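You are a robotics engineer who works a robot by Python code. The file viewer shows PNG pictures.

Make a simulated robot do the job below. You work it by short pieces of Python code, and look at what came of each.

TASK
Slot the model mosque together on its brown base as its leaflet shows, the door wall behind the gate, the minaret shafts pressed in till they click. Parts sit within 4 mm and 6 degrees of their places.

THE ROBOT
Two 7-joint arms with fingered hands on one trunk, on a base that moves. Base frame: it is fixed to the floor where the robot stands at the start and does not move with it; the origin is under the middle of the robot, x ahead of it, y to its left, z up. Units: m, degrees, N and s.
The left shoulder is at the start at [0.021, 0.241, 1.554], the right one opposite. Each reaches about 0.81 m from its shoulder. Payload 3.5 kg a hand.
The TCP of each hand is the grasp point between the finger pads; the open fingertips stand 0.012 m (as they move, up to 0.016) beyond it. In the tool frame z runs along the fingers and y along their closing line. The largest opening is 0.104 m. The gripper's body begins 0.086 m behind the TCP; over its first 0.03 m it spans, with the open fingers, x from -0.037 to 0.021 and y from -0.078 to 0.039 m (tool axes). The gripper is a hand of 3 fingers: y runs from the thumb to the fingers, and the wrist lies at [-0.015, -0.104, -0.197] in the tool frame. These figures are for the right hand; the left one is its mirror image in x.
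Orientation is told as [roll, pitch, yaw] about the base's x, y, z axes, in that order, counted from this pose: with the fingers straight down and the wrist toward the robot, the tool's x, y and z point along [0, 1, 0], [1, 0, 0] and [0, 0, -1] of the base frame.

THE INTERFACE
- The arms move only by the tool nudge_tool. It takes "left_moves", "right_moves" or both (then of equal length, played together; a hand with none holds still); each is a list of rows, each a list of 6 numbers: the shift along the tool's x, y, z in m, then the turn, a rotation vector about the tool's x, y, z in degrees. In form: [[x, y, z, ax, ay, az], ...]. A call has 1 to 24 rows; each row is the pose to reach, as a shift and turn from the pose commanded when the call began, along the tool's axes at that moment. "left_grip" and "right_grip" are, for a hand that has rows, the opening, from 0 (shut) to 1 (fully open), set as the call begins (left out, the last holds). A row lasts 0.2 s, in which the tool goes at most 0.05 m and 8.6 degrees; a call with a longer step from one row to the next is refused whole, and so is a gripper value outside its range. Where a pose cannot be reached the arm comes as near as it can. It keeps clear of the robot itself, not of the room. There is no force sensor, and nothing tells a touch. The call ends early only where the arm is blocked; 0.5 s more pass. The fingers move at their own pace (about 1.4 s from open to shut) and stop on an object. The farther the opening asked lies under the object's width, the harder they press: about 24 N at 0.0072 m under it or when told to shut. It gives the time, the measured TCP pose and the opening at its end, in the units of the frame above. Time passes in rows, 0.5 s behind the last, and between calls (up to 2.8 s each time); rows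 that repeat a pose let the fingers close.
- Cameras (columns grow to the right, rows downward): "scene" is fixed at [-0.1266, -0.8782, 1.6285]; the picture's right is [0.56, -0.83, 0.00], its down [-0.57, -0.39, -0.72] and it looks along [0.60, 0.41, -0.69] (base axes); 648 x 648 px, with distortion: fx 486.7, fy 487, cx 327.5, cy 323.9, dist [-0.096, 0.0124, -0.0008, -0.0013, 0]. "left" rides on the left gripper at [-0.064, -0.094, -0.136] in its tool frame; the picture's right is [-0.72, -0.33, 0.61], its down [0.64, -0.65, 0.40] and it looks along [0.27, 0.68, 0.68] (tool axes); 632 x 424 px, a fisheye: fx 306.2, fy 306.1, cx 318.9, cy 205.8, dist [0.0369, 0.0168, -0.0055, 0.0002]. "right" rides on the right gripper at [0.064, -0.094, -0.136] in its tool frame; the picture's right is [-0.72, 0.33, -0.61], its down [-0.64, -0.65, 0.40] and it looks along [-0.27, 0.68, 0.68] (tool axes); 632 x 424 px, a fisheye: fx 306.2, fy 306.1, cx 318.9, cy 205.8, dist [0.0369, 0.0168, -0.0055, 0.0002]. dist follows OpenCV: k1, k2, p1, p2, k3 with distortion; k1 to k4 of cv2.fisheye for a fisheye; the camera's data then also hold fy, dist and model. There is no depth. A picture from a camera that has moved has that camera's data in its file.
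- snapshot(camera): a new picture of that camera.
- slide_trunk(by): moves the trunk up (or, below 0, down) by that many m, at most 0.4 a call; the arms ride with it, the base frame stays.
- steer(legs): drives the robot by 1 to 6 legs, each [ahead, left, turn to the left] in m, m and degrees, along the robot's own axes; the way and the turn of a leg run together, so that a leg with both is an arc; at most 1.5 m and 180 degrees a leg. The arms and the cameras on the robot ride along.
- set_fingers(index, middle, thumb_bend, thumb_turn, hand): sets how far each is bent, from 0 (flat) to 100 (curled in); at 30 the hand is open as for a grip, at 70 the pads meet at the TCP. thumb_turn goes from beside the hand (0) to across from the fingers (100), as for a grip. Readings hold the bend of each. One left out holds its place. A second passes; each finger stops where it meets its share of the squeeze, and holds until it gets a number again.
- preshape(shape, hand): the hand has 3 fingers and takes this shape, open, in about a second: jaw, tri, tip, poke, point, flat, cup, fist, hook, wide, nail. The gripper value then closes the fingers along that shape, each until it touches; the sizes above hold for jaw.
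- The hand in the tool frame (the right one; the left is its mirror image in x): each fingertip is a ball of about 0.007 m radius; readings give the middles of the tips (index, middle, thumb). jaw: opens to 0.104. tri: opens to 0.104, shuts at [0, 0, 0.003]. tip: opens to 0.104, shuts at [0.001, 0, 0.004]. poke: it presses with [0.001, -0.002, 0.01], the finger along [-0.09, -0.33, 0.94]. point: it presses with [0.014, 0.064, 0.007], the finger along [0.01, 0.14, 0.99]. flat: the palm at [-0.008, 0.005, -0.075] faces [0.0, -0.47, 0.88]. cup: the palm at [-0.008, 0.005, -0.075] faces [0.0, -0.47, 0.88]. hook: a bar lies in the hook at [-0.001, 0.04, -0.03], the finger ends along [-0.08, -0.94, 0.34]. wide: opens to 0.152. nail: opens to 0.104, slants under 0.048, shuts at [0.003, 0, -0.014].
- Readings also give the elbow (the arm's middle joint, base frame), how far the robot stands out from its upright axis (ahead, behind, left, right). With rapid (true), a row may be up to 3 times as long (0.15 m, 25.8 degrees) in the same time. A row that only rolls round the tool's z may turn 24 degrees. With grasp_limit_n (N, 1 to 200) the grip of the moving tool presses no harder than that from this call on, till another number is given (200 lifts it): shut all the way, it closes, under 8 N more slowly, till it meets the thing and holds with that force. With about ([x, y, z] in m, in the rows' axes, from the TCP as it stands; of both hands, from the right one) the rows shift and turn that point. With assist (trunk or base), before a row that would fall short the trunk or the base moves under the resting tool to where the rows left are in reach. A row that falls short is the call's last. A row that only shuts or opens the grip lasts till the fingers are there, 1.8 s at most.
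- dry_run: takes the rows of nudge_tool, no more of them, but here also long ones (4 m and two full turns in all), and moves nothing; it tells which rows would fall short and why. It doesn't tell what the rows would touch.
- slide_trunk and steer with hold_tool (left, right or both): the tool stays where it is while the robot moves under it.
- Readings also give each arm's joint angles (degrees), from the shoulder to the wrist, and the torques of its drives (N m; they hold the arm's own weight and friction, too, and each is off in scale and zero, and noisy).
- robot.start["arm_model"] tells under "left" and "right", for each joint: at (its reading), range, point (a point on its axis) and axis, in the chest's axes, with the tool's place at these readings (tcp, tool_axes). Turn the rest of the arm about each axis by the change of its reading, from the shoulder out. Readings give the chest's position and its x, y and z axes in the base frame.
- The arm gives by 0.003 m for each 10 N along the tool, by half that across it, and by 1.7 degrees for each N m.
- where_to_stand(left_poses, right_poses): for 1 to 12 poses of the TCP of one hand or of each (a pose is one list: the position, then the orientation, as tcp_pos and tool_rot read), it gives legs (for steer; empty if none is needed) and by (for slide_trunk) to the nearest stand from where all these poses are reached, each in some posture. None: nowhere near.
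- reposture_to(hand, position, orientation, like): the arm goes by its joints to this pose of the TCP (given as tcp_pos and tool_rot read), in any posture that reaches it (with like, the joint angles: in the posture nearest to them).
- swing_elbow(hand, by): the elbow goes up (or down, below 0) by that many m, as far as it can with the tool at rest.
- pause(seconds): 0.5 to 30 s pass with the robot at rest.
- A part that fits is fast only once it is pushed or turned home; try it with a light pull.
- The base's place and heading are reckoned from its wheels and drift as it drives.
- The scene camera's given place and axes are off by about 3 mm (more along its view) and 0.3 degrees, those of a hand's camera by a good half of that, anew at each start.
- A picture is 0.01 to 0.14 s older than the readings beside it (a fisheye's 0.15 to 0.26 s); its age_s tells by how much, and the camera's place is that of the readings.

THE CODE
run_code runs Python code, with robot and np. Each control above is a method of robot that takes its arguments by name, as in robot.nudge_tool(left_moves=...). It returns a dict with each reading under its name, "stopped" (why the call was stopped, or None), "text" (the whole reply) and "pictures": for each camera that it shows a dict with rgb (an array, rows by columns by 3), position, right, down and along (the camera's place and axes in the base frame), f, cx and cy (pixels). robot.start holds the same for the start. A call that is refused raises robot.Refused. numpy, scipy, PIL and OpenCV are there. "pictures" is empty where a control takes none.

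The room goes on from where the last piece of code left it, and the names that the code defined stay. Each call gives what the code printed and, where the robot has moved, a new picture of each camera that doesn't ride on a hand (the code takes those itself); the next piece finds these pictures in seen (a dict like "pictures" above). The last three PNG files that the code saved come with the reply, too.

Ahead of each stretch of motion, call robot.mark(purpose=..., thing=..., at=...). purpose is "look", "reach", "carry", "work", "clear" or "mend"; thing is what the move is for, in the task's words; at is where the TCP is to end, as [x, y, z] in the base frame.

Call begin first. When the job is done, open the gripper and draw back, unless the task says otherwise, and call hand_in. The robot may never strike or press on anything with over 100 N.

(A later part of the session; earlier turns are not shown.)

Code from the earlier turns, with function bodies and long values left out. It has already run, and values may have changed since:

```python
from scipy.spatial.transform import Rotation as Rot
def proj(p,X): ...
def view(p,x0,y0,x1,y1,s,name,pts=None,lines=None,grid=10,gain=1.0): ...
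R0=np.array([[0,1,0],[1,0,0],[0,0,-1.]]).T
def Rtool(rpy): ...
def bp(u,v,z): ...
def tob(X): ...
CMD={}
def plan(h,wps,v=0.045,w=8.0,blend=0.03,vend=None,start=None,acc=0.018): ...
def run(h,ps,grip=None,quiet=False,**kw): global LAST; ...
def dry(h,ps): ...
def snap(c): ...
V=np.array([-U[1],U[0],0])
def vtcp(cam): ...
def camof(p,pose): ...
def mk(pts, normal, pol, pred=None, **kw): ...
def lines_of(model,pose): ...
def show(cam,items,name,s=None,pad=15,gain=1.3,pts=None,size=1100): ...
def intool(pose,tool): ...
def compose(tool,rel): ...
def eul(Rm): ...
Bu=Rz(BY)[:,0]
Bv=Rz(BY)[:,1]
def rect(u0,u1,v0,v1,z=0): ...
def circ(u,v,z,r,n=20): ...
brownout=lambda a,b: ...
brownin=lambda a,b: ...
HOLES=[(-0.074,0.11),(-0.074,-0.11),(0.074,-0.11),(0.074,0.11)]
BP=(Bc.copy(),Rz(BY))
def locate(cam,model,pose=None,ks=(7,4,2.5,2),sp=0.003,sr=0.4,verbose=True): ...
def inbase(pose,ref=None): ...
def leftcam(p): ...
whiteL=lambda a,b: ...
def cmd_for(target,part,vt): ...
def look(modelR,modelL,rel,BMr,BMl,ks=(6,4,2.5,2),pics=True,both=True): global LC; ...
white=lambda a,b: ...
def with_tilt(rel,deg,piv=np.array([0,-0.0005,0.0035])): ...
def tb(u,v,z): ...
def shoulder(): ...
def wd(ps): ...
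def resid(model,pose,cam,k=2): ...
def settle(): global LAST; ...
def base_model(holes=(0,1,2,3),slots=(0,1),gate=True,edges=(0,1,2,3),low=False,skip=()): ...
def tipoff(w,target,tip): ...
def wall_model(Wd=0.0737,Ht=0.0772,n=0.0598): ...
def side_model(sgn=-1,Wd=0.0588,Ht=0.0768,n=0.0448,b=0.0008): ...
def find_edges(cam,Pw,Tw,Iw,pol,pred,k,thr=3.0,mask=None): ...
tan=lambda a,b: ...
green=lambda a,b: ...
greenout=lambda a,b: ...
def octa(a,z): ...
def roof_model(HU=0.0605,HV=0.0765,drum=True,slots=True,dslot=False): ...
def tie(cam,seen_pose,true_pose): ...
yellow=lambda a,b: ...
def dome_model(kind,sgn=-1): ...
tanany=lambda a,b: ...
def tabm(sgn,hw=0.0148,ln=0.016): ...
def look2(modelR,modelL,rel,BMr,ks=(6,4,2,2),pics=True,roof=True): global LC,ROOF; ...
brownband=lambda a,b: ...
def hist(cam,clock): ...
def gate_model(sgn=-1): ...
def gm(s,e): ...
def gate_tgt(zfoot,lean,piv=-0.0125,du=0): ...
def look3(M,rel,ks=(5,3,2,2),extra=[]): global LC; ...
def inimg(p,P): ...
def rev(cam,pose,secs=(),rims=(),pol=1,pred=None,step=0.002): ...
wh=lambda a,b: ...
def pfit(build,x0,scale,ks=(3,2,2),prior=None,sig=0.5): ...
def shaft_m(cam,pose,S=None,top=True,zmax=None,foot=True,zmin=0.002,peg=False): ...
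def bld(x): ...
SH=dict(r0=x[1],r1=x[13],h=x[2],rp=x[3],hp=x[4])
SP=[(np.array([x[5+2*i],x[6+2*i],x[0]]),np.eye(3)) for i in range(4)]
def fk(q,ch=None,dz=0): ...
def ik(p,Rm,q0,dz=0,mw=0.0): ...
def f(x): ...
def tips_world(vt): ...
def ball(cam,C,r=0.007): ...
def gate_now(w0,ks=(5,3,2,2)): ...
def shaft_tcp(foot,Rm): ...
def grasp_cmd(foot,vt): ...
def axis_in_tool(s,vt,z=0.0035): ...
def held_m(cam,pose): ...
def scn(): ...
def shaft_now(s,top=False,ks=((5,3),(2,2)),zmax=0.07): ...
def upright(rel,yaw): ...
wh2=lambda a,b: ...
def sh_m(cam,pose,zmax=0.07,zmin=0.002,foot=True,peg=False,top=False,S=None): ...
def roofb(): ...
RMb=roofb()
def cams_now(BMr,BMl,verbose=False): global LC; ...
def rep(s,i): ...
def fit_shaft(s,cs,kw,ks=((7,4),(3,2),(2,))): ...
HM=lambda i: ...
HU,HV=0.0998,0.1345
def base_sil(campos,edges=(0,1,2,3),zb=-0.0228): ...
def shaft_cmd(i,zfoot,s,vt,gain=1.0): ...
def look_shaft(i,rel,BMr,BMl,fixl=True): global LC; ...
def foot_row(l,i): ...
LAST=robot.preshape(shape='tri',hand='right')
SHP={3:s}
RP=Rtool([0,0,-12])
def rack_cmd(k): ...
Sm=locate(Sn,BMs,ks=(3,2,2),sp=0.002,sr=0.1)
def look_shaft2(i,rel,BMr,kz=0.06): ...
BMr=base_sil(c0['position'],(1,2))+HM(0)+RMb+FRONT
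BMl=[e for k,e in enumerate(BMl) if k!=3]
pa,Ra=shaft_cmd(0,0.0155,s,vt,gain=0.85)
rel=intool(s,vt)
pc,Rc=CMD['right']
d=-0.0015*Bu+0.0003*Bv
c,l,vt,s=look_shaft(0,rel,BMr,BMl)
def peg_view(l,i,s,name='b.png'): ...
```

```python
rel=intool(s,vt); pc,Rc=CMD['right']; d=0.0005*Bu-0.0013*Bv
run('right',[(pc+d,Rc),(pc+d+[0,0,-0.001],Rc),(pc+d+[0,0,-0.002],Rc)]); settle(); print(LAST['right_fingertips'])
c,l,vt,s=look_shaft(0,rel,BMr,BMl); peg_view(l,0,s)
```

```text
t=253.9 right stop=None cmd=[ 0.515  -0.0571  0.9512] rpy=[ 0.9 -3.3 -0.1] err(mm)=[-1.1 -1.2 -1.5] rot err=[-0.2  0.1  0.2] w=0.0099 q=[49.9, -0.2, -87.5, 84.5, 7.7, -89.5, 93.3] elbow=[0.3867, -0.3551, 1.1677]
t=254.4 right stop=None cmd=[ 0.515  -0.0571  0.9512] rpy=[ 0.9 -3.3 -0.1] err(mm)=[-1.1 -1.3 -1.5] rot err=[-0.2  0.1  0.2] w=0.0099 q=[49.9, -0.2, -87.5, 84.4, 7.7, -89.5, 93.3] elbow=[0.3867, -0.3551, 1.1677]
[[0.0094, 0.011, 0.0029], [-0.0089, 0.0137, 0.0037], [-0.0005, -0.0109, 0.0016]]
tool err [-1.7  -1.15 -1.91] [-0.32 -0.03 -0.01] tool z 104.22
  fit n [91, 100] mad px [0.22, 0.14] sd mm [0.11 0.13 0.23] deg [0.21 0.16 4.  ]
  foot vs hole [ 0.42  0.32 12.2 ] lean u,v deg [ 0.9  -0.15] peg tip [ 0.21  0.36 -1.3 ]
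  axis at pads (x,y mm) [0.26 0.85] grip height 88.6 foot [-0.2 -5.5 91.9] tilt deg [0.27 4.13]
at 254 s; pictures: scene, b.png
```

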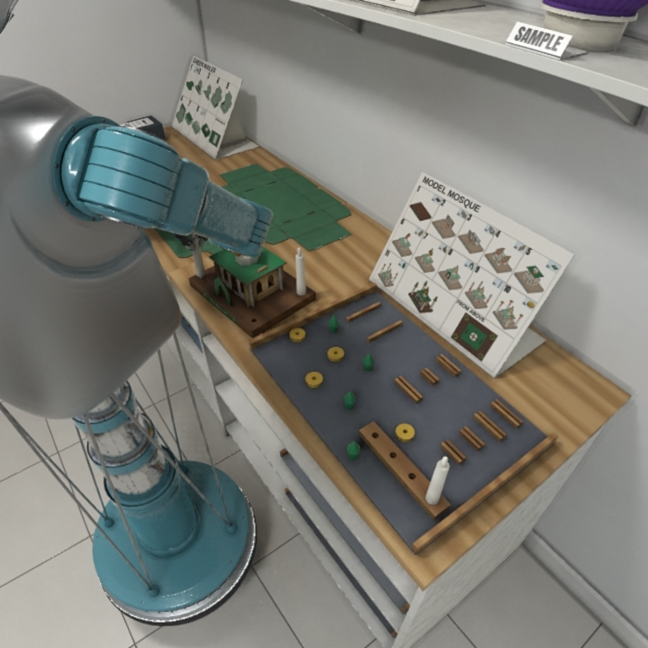

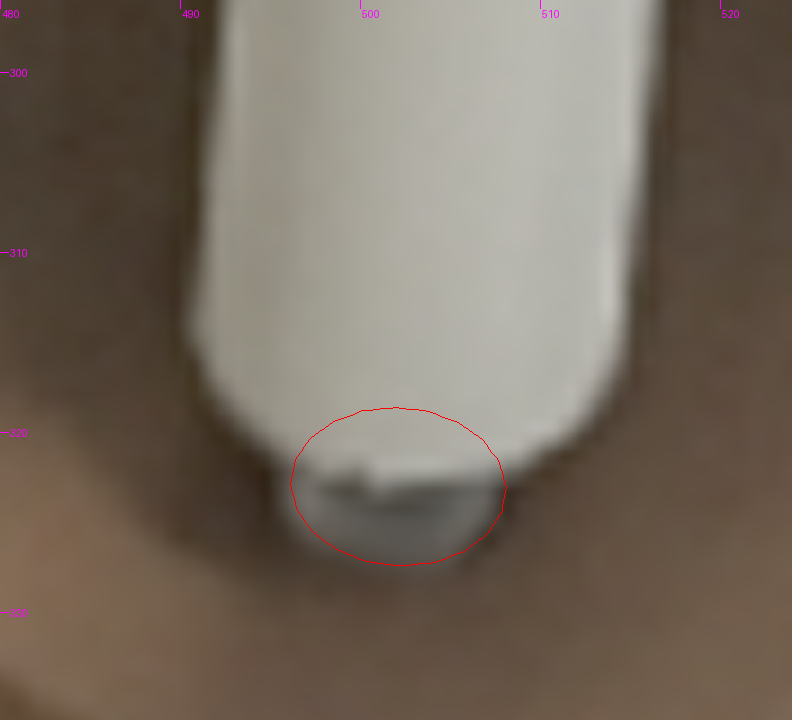

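```python
rel=intool(s,vt); pc,Rc=CMD['right']; e0=vt[0][2]-pc[2]
robot.mark(purpose='work',thing='minaret shaft',at=list(pc-[0,0,0.012]))
run('right',[(pc+[0,0,-z],Rc) for z in(0.002,0.005,0.008)])
c,l,vt,s=look_shaft(0,rel,BMr,BMl); F=(vt[0][2]-CMD['right'][0][2]-e0)/0.0003; print('push N',F)
if F<5 and tob(s[0])[0][2]<0.0065:
    rel=intool(s,vt)
    run('right',[(pc+[0,0,-z],Rc) for z in(0.011,0.014,0.0165,0.018)]); settle(); print(LAST['right_fingertips'])
    c,l,vt,s=look_shaft(0,rel,BMr,BMl); print('push N',(vt[0][2]-CMD['right'][0][2]-e0)/0.0003,'foot z by left',foot_row(l,0))
show(l,[(sh_m(l,s,0.08),s)],'b.png',pad=25,size=800)
```

```text
t=255.5 right stop=None cmd=[ 0.515  -0.0571  0.9432] rpy=[ 0.9 -3.3 -0.1] err(mm)=[-2.5 -0.8 -3.1] rot err=[-0.2  0.1  0.2] w=0.0099 q=[49.1, -0.5, -87.9, 83.1, 6.9, -88.3, 93.6] elbow=[0.3839, -0.3529, 1.1629]
tool err [-1.84 -0.46 -1.96] [-0.39 -0.01 -0.1 ] tool z 96.16
  fit n [91, 100] mad px [0.22, 0.15] sd mm [0.11 0.13 0.24] deg [0.2  0.17 4.  ]
  foot vs hole [ 0.36 -0.33  3.88] lean u,v deg [0.63 0.74] peg tip [ 0.21 -0.5  -9.61]
  axis at pads (x,y mm) [0.39 0.69] grip height 88.8 foot [-1.4 -5.6 92.1] tilt deg [1.14 4.04]
push N -0.19756660237309673
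t=256.5 right stop=None cmd=[ 0.515  -0.0571  0.9332] rpy=[ 0.9 -3.3 -0.1] err(mm)=[-3.4 -0.4  2.5] rot err=[ 0.1 -0.1  0.3] w=0.0099 q=[49.3, -0.7, -89.0, 82.0, 7.1, -87.3, 94.6] elbow=[0.3861, -0.3535, 1.1687]
t=257.0 right stop=None cmd=[ 0.515  -0.0571  0.9332] rpy=[ 0.9 -3.3 -0.1] err(mm)=[-2.8 -1.9  3. ] rot err=[-0.  -0.1  0.2] w=0.0089 q=[49.3, -0.7, -89.0, 82.0, 7.1, -87.4, 94.6] elbow=[0.3861, -0.3535, 1.1687]
[[0.0089, 0.0085, 0.0024], [-0.0083, 0.0117, 0.003], [0.0009, -0.0118, 0.0018]]
tool err [-2.54 -1.33  2.24] [-0.33 -0.26 -0.11] tool z 90.37
  fit n [90, 96] mad px [0.2, 0.24] sd mm [0.13 0.13 0.27] deg [0.21 0.19 4.  ]
  foot vs hole [ 0.74 -0.87 -1.28] lean u,v deg [0.72 0.33] peg tip [  0.57  -0.94 -14.78]
  axis at pads (x,y mm) [-0.    1.61] grip height 88.3 foot [-1.2 -5.  91.5] tilt deg [0.78 4.28]
push N 13.812216896500104 foot z by left -0.07230835543732006
at 257 s; pictures: scene, b.png
```

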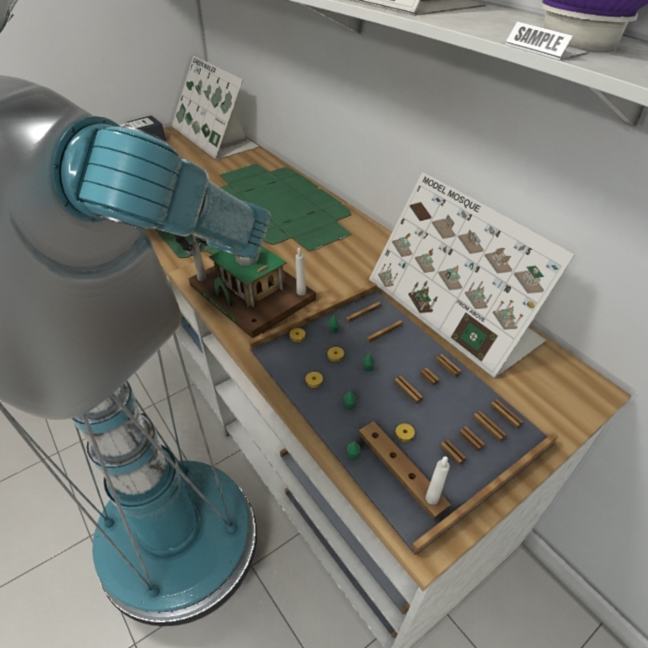

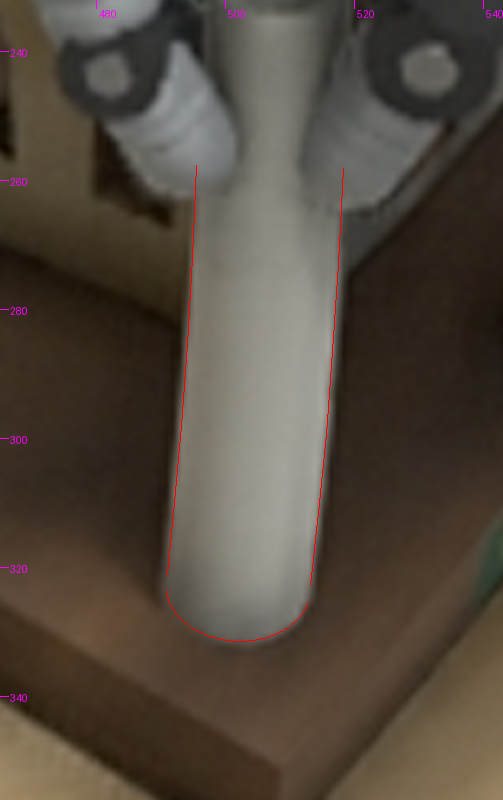

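```python
p1=CMD['right'][0]; rel=intool(s,vt)
run('right',[(p1+[0,0,z],Rc) for z in(0.0035,0.006,0.0073)]); settle(); print(LAST['right_fingertips'],LAST['right_joint torques'])
c,l,vt,s=look_shaft(0,rel,BMr,BMl); print('push N',(vt[0][2]-CMD['right'][0][2]-e0)/0.0003,'foot z by left',foot_row(l,0))
show(l,[(sh_m(l,s,0.08),s)],'b.png',pad=25,size=800)
```

```text
t=257.8 right stop=None cmd=[ 0.515  -0.0571  0.9405] rpy=[ 0.9 -3.3 -0.1] err(mm)=[-2.1 -2.1 -3. ] rot err=[-0.1  0.2  0.2] w=0.0088 q=[49.4, -0.5, -88.8, 82.5, 7.4, -87.8, 94.3] elbow=[0.387, -0.3546, 1.1659]
t=258.3 right stop=None cmd=[ 0.515  -0.0571  0.9405] rpy=[ 0.9 -3.3 -0.1] err(mm)=[-2.  -2.2 -2.8] rot err=[-0.1  0.1  0.1] w=0.0088 q=[49.4, -0.5, -88.8, 82.6, 7.3, -87.8, 94.4] elbow=[0.387, -0.3546, 1.1659]
[[0.0099, 0.0093, 0.0031], [-0.0087, 0.0125, 0.0039], [0.0009, -0.0118, 0.0018]] [12.43, -5.78, 5.66, 5.47, -1.5, 0.1, 0.04]
tool err [-3.21 -1.81 -3.99] [-0.46 -0.1  -0.03] tool z 91.44
  fit n [91, 99] mad px [0.23, 0.13] sd mm [0.12 0.13 0.26] deg [0.2  0.17 4.  ]
  foot vs hole [ 0.54 -0.83 -0.65] lean u,v deg [0.19 0.1 ] peg tip [  0.5   -0.85 -14.15]
  axis at pads (x,y mm) [0.39 1.23] grip height 88.7 foot [-0.5 -4.3 92. ] tilt deg [0.54 3.56]
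push N -6.952916813996272 foot z by left 0.5741624688970133
at 258 s; pictures: scene, b.png
```

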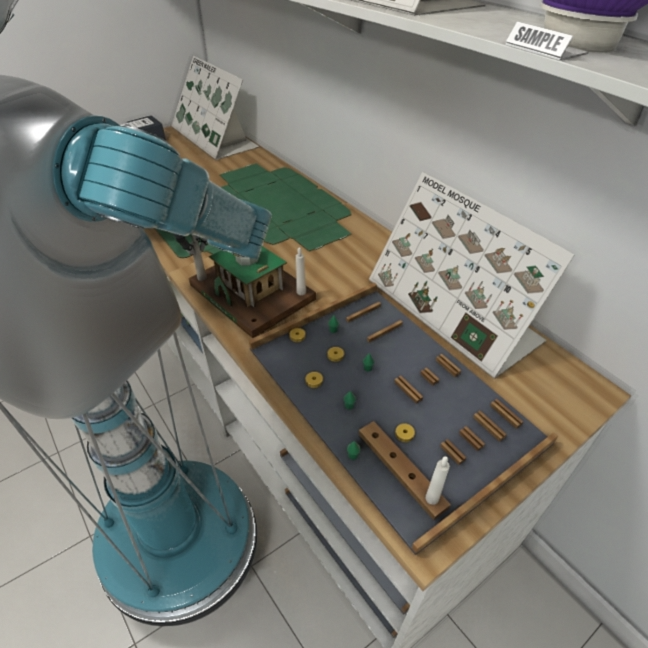

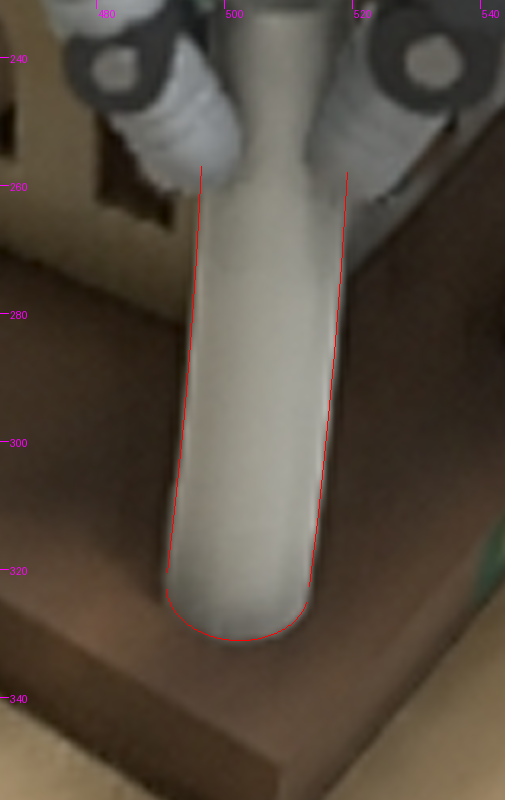

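```python
SHP[0]=s
pc,Rc=CMD['right']
g=SP[3][0]+(np.array([0.3115,-0.7606,0.9437])-SP[2][0])+[0,0,-0.002]; print(g)
wps=[(pc+[0,0,0.064],Rc,0.03),(bp(-0.108,0.0,0.16),Rtool([0,0,-5])),(tb(0.54,-0.14,1.0),RP),(tb(0.655,-0.34,1.0),RP),(g+[0,0,0.06],RP),(g,RP,0.018)]
ps=plan('right',wps,blend=0.04); print(len(ps),wd(ps).min()); print(np.array([tob(p)[0] for p,_ in ps]).round(3)[:9].tolist()); dry('right',ps)
robot.mark(purpose='clear',thing='minaret shaft',at=list(pc+[0,0,0.064]))
run('right',[CMD['right']],grip=0.36); print(LAST['right_fingertips'])
```

```text
[ 0.2928 -0.8089  0.9417]
24 0.26
[[-0.072, 0.111, 0.112], [-0.072, 0.11, 0.142], [-0.083, 0.078, 0.16], [-0.096, 0.036, 0.16], [-0.103, -0.007, 0.16], [-0.098, -0.051, 0.158], [-0.089, -0.094, 0.157], [-0.08, -0.137, 0.156], [-0.069, -0.179, 0.155]]
every row is in reach
right fingertips at the last pose, as now bent (base frame): [[0.303, -0.802, 0.939], [0.303, -0.821, 0.938], [0.282, -0.807, 0.94]]
t=259.7 right stop=None cmd=[ 0.515  -0.0571  0.9405] rpy=[ 0.9 -3.3 -0.1] err(mm)=[-2.8 -1.1 -1.9] rot err=[-0.1  0.1  0.2] w=0.0367 q=[49.5, -0.4, -88.6, 83.0, 7.4, -88.0, 94.3] elbow=[0.387, -0.3546, 1.1659]
[[0.0085, 0.0247, 0.0043], [-0.0074, 0.0269, 0.0036], [-0.0002, -0.0277, 0.0026]]
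at 260 s; pictures: scene
```

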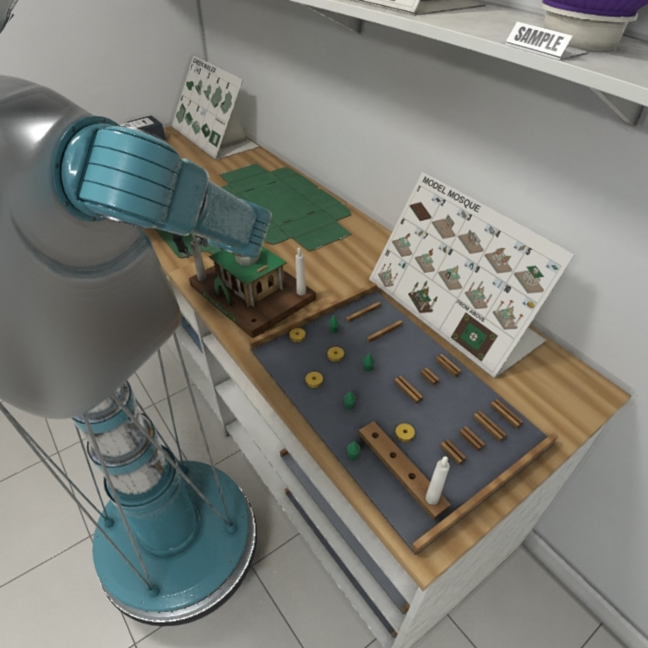

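```python
robot.mark(purpose='reach',thing='minaret shaft',at=list(g))
run('right',ps); settle()
s,vt=shaft_now(SP[3])
Lp=snap('left'); view(Lp,365,90,620,350,4,'c.png',gain=1.4)
```

```text
t=265.0 right stop=None cmd=[ 0.2928 -0.8089  0.9417] rpy=[  0.   0. -12.] err(mm)=[-0.1  0.2  1.2] rot err=[0.1 0.2 0.4] w=0.0367 q=[91.3, 126.7, -138.6, 90.0, -26.1, 11.7, 103.1] elbow=[0.0433, -0.6889, 1.35]
t=265.5 right stop=None cmd=[ 0.2928 -0.8089  0.9417] rpy=[  0.   0. -12.] err(mm)=[0.1 0.3 1.2] rot err=[0.1 0.2 0.3] w=0.0367 q=[91.3, 126.6, -138.6, 90.1, -26.0, 11.6, 103.1] elbow=[0.0433, -0.6889, 1.35]
  fit n [88, 92] mad px [0.09, 0.13] sd mm [0.17 0.13 0.44] deg [0.22 0.25 1.91]
[ 0.2927 -0.8104  0.848 ] [ 0.0499 -0.2364 -0.1824]
  axis at pads (x,y mm) [ 0.23 -0.14] grip height 91.1 foot [ 0.1  0.4 94.6] tilt deg [ 0.08 -0.32]
[[0.0085, 0.0247, 0.0043], [-0.0095, 0.0258, 0.0035], [-0.0005, -0.0263, 0.0031]]
at 265 s; pictures: scene, a.png, b.png, c.png
```

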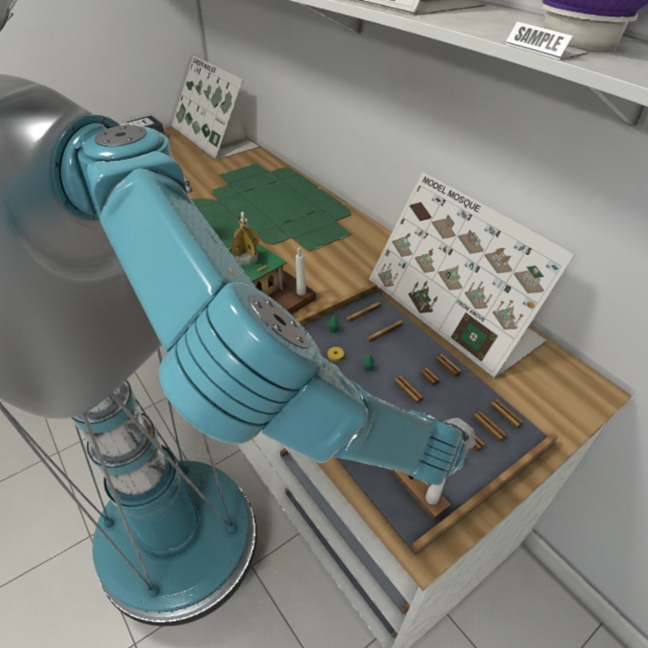

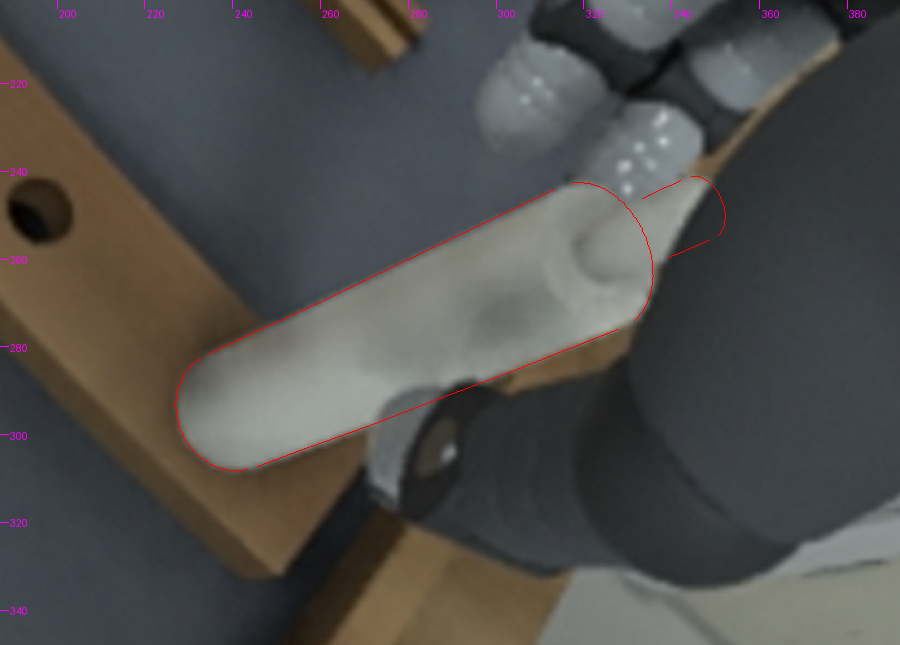

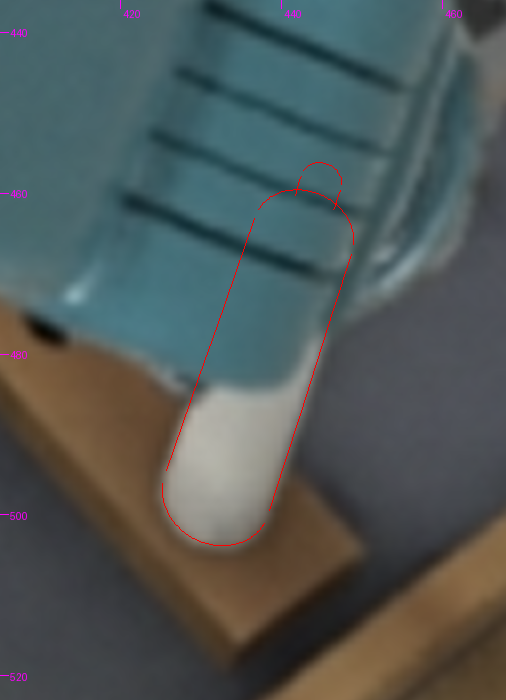

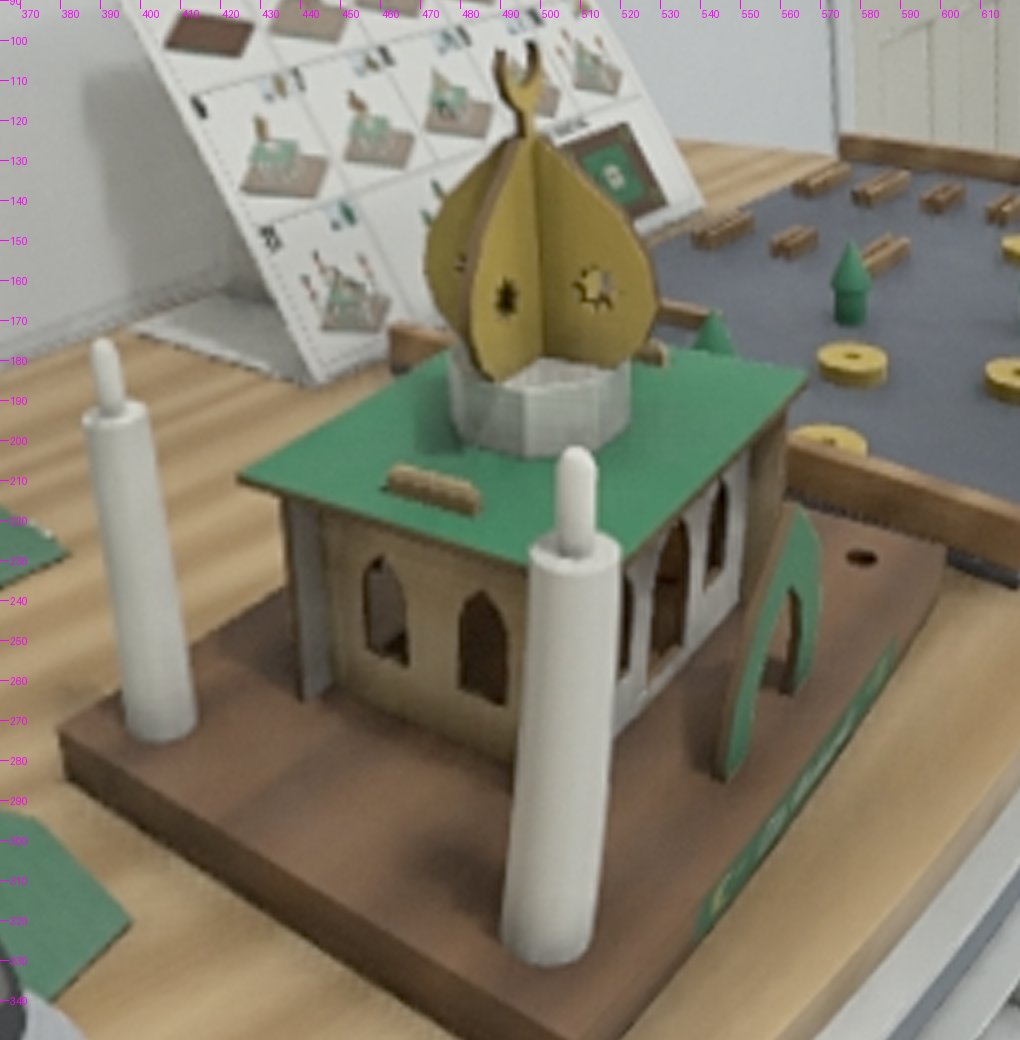

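```python
pc,Rc=CMD['right']; g=pc+Rc@np.array([-0.0010,-0.0012,0.001])
run('right',[(g,Rc)],quiet=True)
run('right',[(g,Rc)],grip=0.125); print(LAST['right_fingertips'])
robot.mark(purpose='carry',thing='minaret shaft',at=list(bp(*HOLES[1],0.0935)))
run('right',[(g+[0,0,z],Rc) for z in(0.001,0.005,0.012,0.021,0.028)],grip=0.0); print(LAST['right_fingertips'])
s,vt=shaft_now((s[0]+[0,0,0.028],s[1]),ks=((8,5),(4,3),(2,2)))
```

```text
t=267.2 right stop=None cmd=[ 0.2914 -0.8096  0.9407] rpy=[  0.   0. -12.] err(mm)=[ 0.4 -0.7  1. ] rot err=[0.  0.2 0.3] w=0.0153 q=[91.9, 126.7, -138.9, 89.4, -26.0, 12.1, 102.8] elbow=[0.0425, -0.6899, 1.3484]
[[0.0086, 0.0125, 0.0031], [-0.0086, 0.0141, 0.0032], [0.0019, -0.0119, 0.0023]]
t=268.7 right stop=None cmd=[ 0.2914 -0.8096  0.9687] rpy=[  0.   0. -12.] err(mm)=[-1.  -1.3 -0.3] rot err=[0.  0.2 0.3] w=0.0131 q=[84.0, 127.6, -132.3, 93.5, -25.0, 12.2, 104.5] elbow=[0.0381, -0.6894, 1.3741]
[[0.009, 0.0119, 0.0025], [-0.0088, 0.0134, 0.0048], [0.0019, -0.0119, 0.0023]]
  fit n [93, 96] mad px [0.21, 0.14] sd mm [0.17 0.13 0.44] deg [0.26 0.31 4.  ]
[ 0.2897 -0.8088  0.8707] [ 1.3183  1.5936 -0.5653]
  axis at pads (x,y mm) [1.01 2.72] grip height 93.2 foot [ 2.2 -0.2 96.7] tilt deg [-0.74  1.77]
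[[0.009, 0.0119, 0.0025], [-0.0088, 0.0134, 0.0048], [0.0019, -0.0119, 0.0023]]
at 269 s; pictures: scene, a.png, b.png
```

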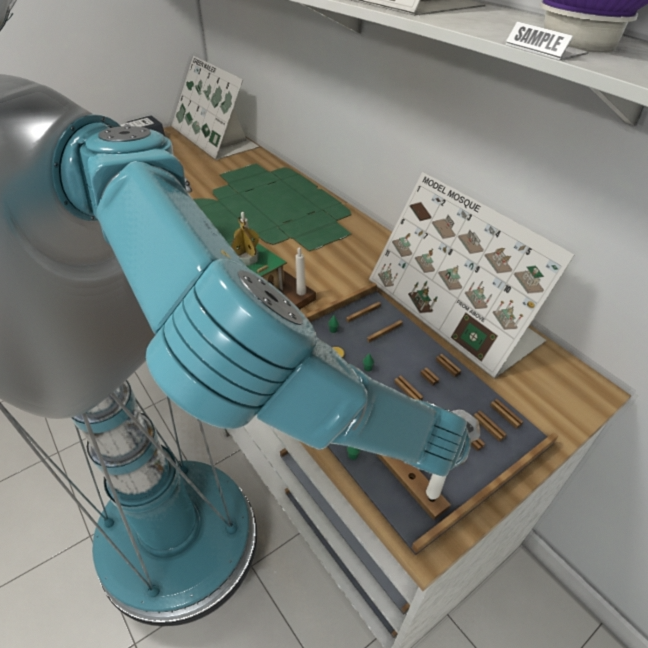

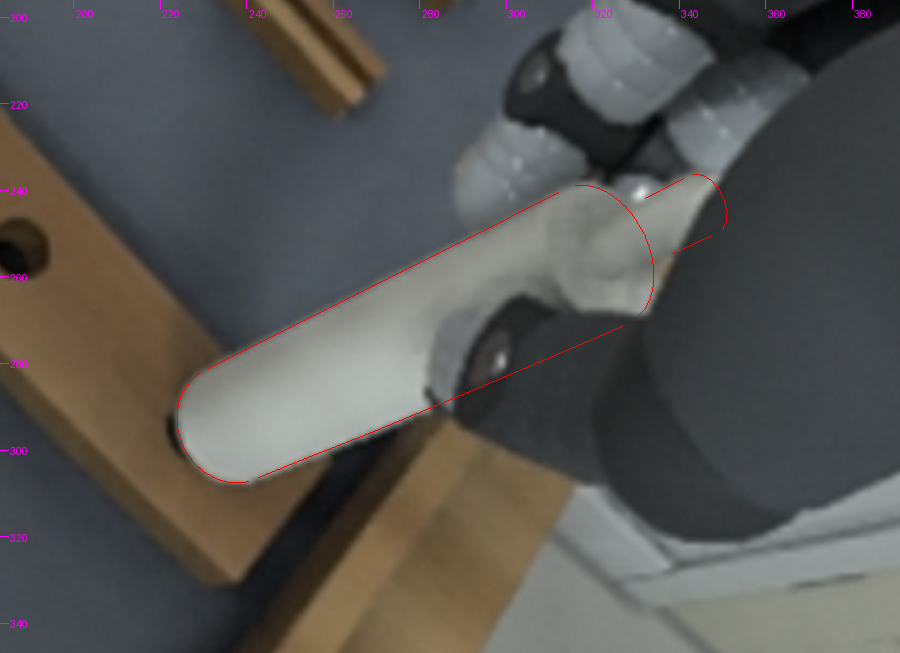

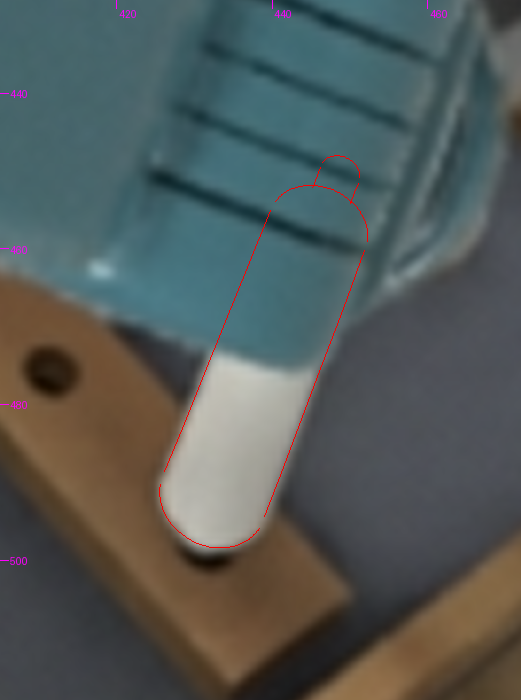

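```python
a=np.array([np.radians(0.0),np.radians(3.0),-1]); a/=np.linalg.norm(a)
Rr=intool(s,vt)[1]; Q=Rot.align_vectors([a],[Rr[:,2]])[0].as_matrix()
rel=(np.array([0.001,-0.003,0.0965]),Q@Rr); RB=upright(rel,-15); print(eul(RB@R0.T))
p0=CMD['right'][0]; OFF=np.array([-0.002,-0.001,-0.002]); hov=bp(*HOLES[1],0.0215)-RB@rel[0]-OFF
wps=[(p0+[0,0,0.03]+0.012*V,RP,0.03),(tb(0.66,-0.33,0.998),RP),(hov+[0,0,0.022]-0.04*Bv+0.015*Bu,RB),(hov,RB,0.02)]
ps=plan('right',wps,blend=0.06); print(len(ps),wd(ps)); dry('right',ps)
run('right',ps); settle(); print(LAST['right_fingertips'])
Rp=snap('right'); Lp=snap('left')
c0=camof(Rp,(CMD['right'][0]+OFF,CMD['right'][1])); print(tob(c0['position']))
BMr=base_sil(c0['position'],(0,))+HM(1)+RMb+[mk([(-HU,HV,0),(-HU,0.065,0)],(0,0,1),1,None,closed=False,step=0.004,trim=0.004),mk([(-HU,-0.065,0),(-HU,-HV,0)],(0,0,1),1,None,closed=False,step=0.004,trim=0.004)]
c=locate(c0,BMr,ks=(6,3,2,2),sp=0.002); vt=vtcp(c); print('tool err',((vt[0]-CMD['right'][0])*1000).round(2))
l=locate(leftcam(Lp),BMl,ks=(3,2,2),sp=0.001,sr=0.2); LC=l
Sq=dict(Sm); Sq['rgb']=snap('scene')['rgb']; Sq.pop('_f',None)
s=fit_shaft(compose(vt,rel),[c,l],[dict(zmax=0.065),dict(zmax=0.08,peg=True)],ks=((8,5),(3,2),(2,))); rep(s,1); axis_in_tool(s,vt)
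show(c,[(BMr,BP),(sh_m(c,s),s)],'a.png'); show(l,[(sh_m(l,s,0.08,peg=True),s),(HM(1),BP)],'b.png',pad=20,size=900); show(Sq,[(sh_m(Sq,s,0.08,peg=True),s),(HM(1),BP)],'c.png',pad=12,size=800)
```

```text
[  0.      -2.9973 -15.    ]
17 [0.43 0.4  0.38 0.35 0.33 0.32 0.31 0.3  0.3  0.29 0.28 0.27 0.28 0.29 0.3  0.31 0.32]
every row is in reach
right fingertips at the last pose, as now bent (base frame): [[0.477, -0.267, 0.962], [0.474, -0.285, 0.961], [0.452, -0.269, 0.961]]
t=272.5 right stop=None cmd=[ 0.4648 -0.2719  0.9651] rpy=[  0.  -3. -15.] err(mm)=[-2.5 -1.3 -0. ] rot err=[-0.1  0.  -0. ] w=0.0126 q=[40.1, 34.1, -84.8, 124.9, 2.3, -105.6, 103.5] elbow=[0.3569, -0.5396, 1.1621]
t=273.0 right stop=None cmd=[ 0.4648 -0.2719  0.9651] rpy=[  0.  -3. -15.] err(mm)=[-2.5 -1.5 -0.2] rot err=[-0. -0.  0.] w=0.0126 q=[40.1, 34.2, -84.8, 125.0, 2.3, -105.4, 103.6] elbow=[0.3569, -0.5396, 1.1621]
[[0.009, 0.0119, 0.0025], [-0.0086, 0.0144, 0.0028], [0.0001, -0.0108, 0.0017]]
[[-0.1745 -0.042   0.2493]]
  fit n [195] mad px [0.17] sd mm [0.13 0.07 0.1 ] deg [0.06 0.07 0.05]
   model seen off by [ 1.43 -0.36 -1.54] [-0.35  0.21 -0.13]
tool err [-3.65 -1.6  -1.38]
  fit n [213] mad px [0.06] sd mm [0.15 0.25 0.16] deg [0.06 0.06 0.07]
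   model seen off by [ 0.52  0.46 -0.15] [-0.03 -0.09 -0.08]
  fit n [89, 86] mad px [0.2, 0.14] sd mm [0.11 0.14 0.2 ] deg [0.25 0.17 4.  ]
  foot vs hole [ 1.23 -0.34 22.06] lean u,v deg [-0.27 -0.99] peg tip [ 1.29 -0.1   8.56]
  axis at pads (x,y mm) [0.07 4.19] grip height 93.3 foot [ 1.1 -0.5 96.7] tilt deg [-0.6   2.88]
at 273 s; pictures: scene, a.png, b.png, c.png
```

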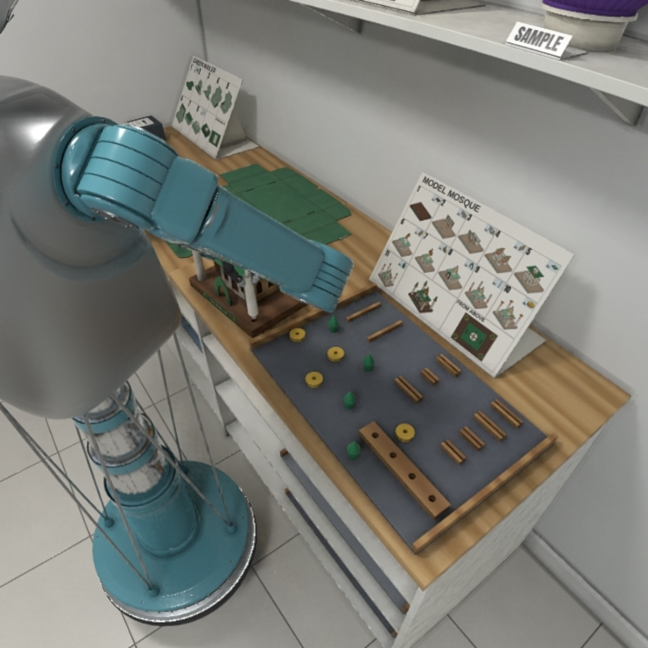

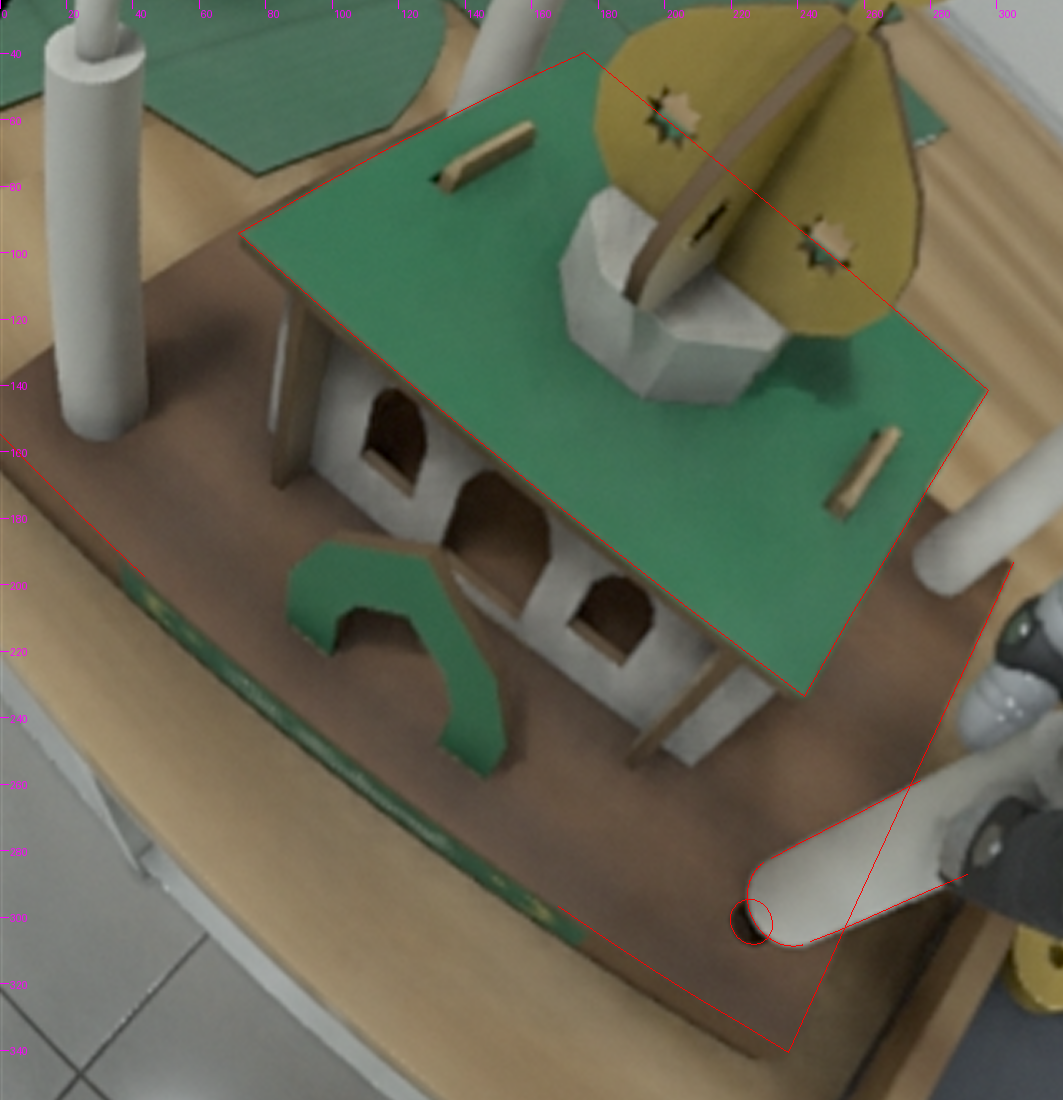

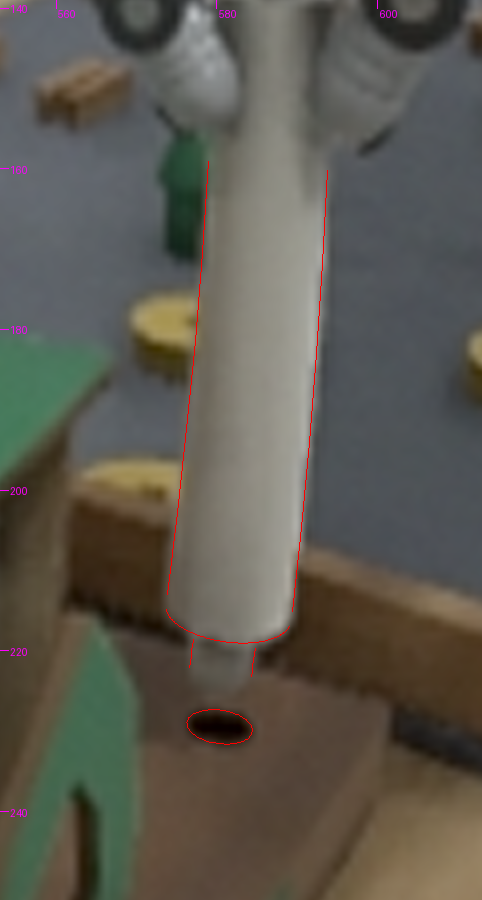

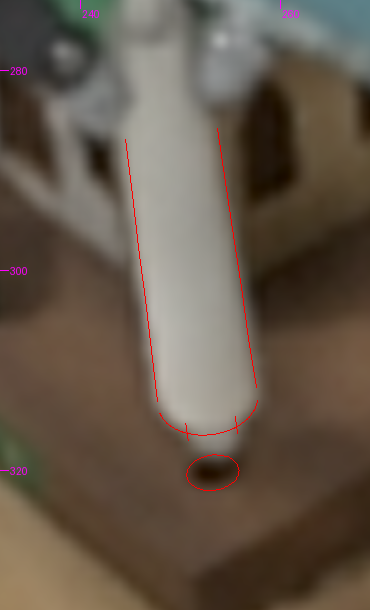

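```python
def tip_of(s,i): return tob(s[0]-s[1][:,2]*SH['hg'])[0]-np.r_[HOLES[i],0]
BMl=[e for k,e in enumerate(BMl) if k!=3]
rel=intool(s,vt); pc,Rc=CMD['right']; t=tip_of(s,1); d=-0.8*(t[0]*Bu+t[1]*Bv)
run('right',[(pc+d+[0,0,-0.003],Rc),(pc+d+[0,0,-0.006],Rc),(pc+d+[0,0,-(t[2]-0.001)],Rc)]); settle(); print(LAST['right_fingertips'])
c,l,vt,s=look_shaft(1,rel,BMr,BMl); e0=vt[0][2]-CMD['right'][0][2]
rel=intool(s,vt); pc,Rc=CMD['right']; t=tip_of(s,1); d=-0.7*(t[0]*Bu+t[1]*Bv)*(np.hypot(t[0],t[1])>0.0006)
if np.hypot(t[0],t[1])<0.0025:
    run('right',[(pc+d,Rc),(pc+d+[0,0,-(t[2]+0.0003)],Rc),(pc+d+[0,0,-(t[2]+0.0016)],Rc)]); settle()
    c,l,vt,s=look_shaft(1,rel,BMr,BMl); print('push N',(vt[0][2]-CMD['right'][0][2]-e0)/0.0003)
peg_view(l,1,s)
```

```text
t=273.8 right stop=None cmd=[ 0.4638 -0.2716  0.9575] rpy=[  0.  -3. -15.] err(mm)=[-1.5 -1.7 -0.7] rot err=[-0. -0.  0.] w=0.0126 q=[40.3, 34.2, -86.2, 123.8, 2.0, -104.2, 104.8] elbow=[0.3558, -0.5364, 1.1644]
t=274.3 right stop=None cmd=[ 0.4638 -0.2716  0.9575] rpy=[  0.  -3. -15.] err(mm)=[-1.7 -1.6 -0.7] rot err=[-0. -0.  0.] w=0.0126 q=[40.3, 34.2, -86.2, 123.8, 2.0, -104.2, 104.8] elbow=[0.3558, -0.5364, 1.1644]
[[0.009, 0.0119, 0.0025], [-0.0086, 0.0144, 0.0028], [0.0001, -0.0108, 0.0017]]
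tool err [-3.25 -2.25 -1.44] [ 0.33 -0.23  0.17] tool z 111.03
  fit n [93, 68] mad px [0.18, 0.15] sd mm [0.13 0.15 0.23] deg [0.24 0.2  4.  ]
  foot vs hole [ 0.63 -0.77 14.8 ] lean u,v deg [-0.19 -1.04] peg tip [ 0.67 -0.52  1.3 ]
  axis at pads (x,y mm) [0.03 4.21] grip height 93.0 foot [ 1.1 -0.6 96.4] tilt deg [-0.67  2.98]
t=275.2 right stop=None cmd=[ 0.4634 -0.2711  0.9546] rpy=[  0.  -3. -15.] err(mm)=[-1.9 -0.9 -0.2] rot err=[-0. -0.  0.] w=0.0126 q=[40.1, 34.0, -86.3, 123.3, 1.7, -103.8, 104.8] elbow=[0.3552, -0.538, 1.1599]
t=275.7 right stop=None cmd=[ 0.4634 -0.2711  0.9546] rpy=[  0.  -3. -15.] err(mm)=[-1.9 -1.1 -0.2] rot err=[-0. -0.  0.] w=0.0126 q=[40.1, 34.1, -86.3, 123.3, 1.7, -103.8, 104.8] elbow=[0.3552, -0.538, 1.1599]
tool err [-2.95 -2.24 -1.01] [ 0.3  -0.21  0.13] tool z 108.56
  fit n [93, 68] mad px [0.18, 0.15] sd mm [0.13 0.15 0.24] deg [0.24 0.2  4.  ]
  foot vs hole [ 0.53 -0.47 12.18] lean u,v deg [-0.26 -0.93] peg tip [ 0.59 -0.25 -1.32]
  axis at pads (x,y mm) [0.06 4.18] grip height 93.1 foot [ 1.  -0.5 96.5] tilt deg [-0.6   2.91]
push N 1.4221880255009072
at 276 s; pictures: scene, b.png
```

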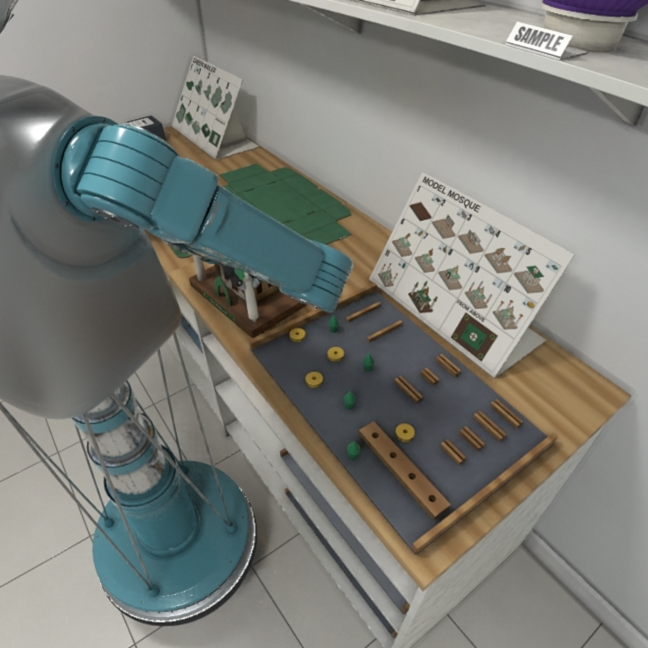

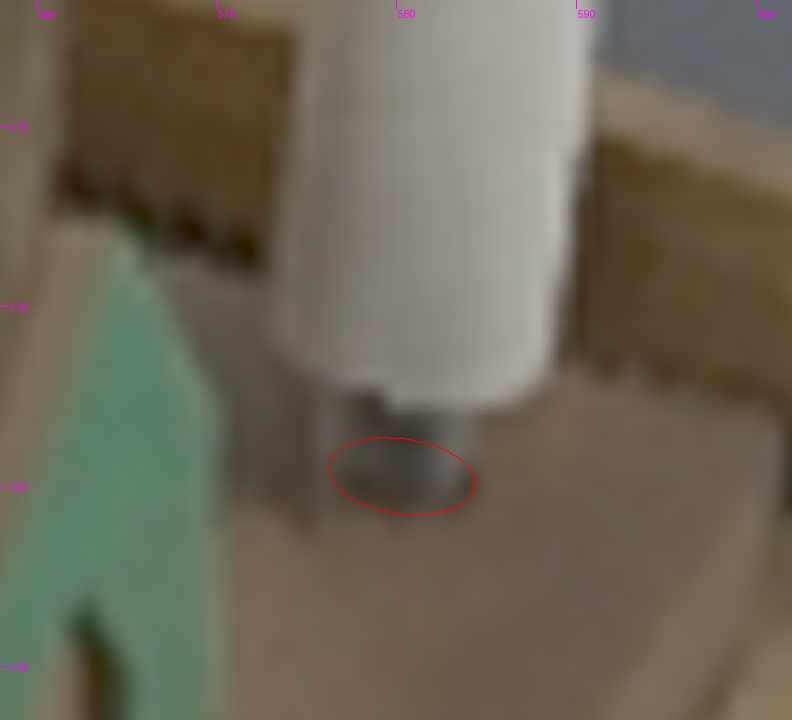

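```python
rel=intool(s,vt); pc,Rc=CMD['right']; d=-0.0005*Bu+0.0004*Bv; pc=pc+d
robot.mark(purpose='work',thing='minaret shaft',at=list(pc-[0,0,0.012]))
run('right',[(pc+[0,0,-z],Rc) for z in(0.0015,0.004,0.007)])
c,l,vt,s=look_shaft(1,rel,BMr,BMl); F=(vt[0][2]-CMD['right'][0][2]-e0)/0.0003; print('push N',F)
if F<5 and tob(s[0])[0][2]<0.0075:
    rel=intool(s,vt); e0=vt[0][2]-CMD['right'][0][2]
    run('right',[(pc+[0,0,-z],Rc) for z in(0.0105,0.014,0.0167,0.0183)]); settle(); print(LAST['right_fingertips'])
    c,l,vt,s=look_shaft(1,rel,BMr,BMl); F=(vt[0][2]-CMD['right'][0][2]-e0)/0.0003; print('push N',F,'foot z by left',foot_row(l,1))
    if F>11:
        p1=CMD['right'][0]; rel=intool(s,vt); up=F*0.0003+0.003
        run('right',[(p1+[0,0,z*up],Rc) for z in(0.5,0.82,1)]); settle(); print(LAST['right_fingertips'],LAST['right_joint torques'])
        c,l,vt,s=look_shaft(1,rel,BMr,BMl); print('push N',(vt[0][2]-CMD['right'][0][2]-e0)/0.0003,'foot z by left',foot_row(l,1))
peg_view(l,1,s)
```

```text
t=276.6 right stop=None cmd=[ 0.463  -0.2706  0.9476] rpy=[  0.  -3. -15.] err(mm)=[-1.2 -0.6 -2.6] rot err=[-0.1  0.1  0.1] w=0.0126 q=[39.4, 33.7, -86.8, 121.9, 0.9, -102.7, 105.2] elbow=[0.3502, -0.5373, 1.1576]
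tool err [-3.14 -1.63  0.53] [ 0.2  -0.16  0.09] tool z 103.09
  fit n [92, 64] mad px [0.19, 0.14] sd mm [0.13 0.15 0.24] deg [0.25 0.2  4.  ]
  foot vs hole [-0.25 -0.1   6.23] lean u,v deg [-0.2  -0.65] peg tip [-0.21  0.05 -7.27]
  axis at pads (x,y mm) [-0.06  4.31] grip height 93.6 foot [ 0.6 -0.5 97. ] tilt deg [-0.42  2.92]
push N 6.5474292225709005
at 277 s; pictures: scene, b.png
```

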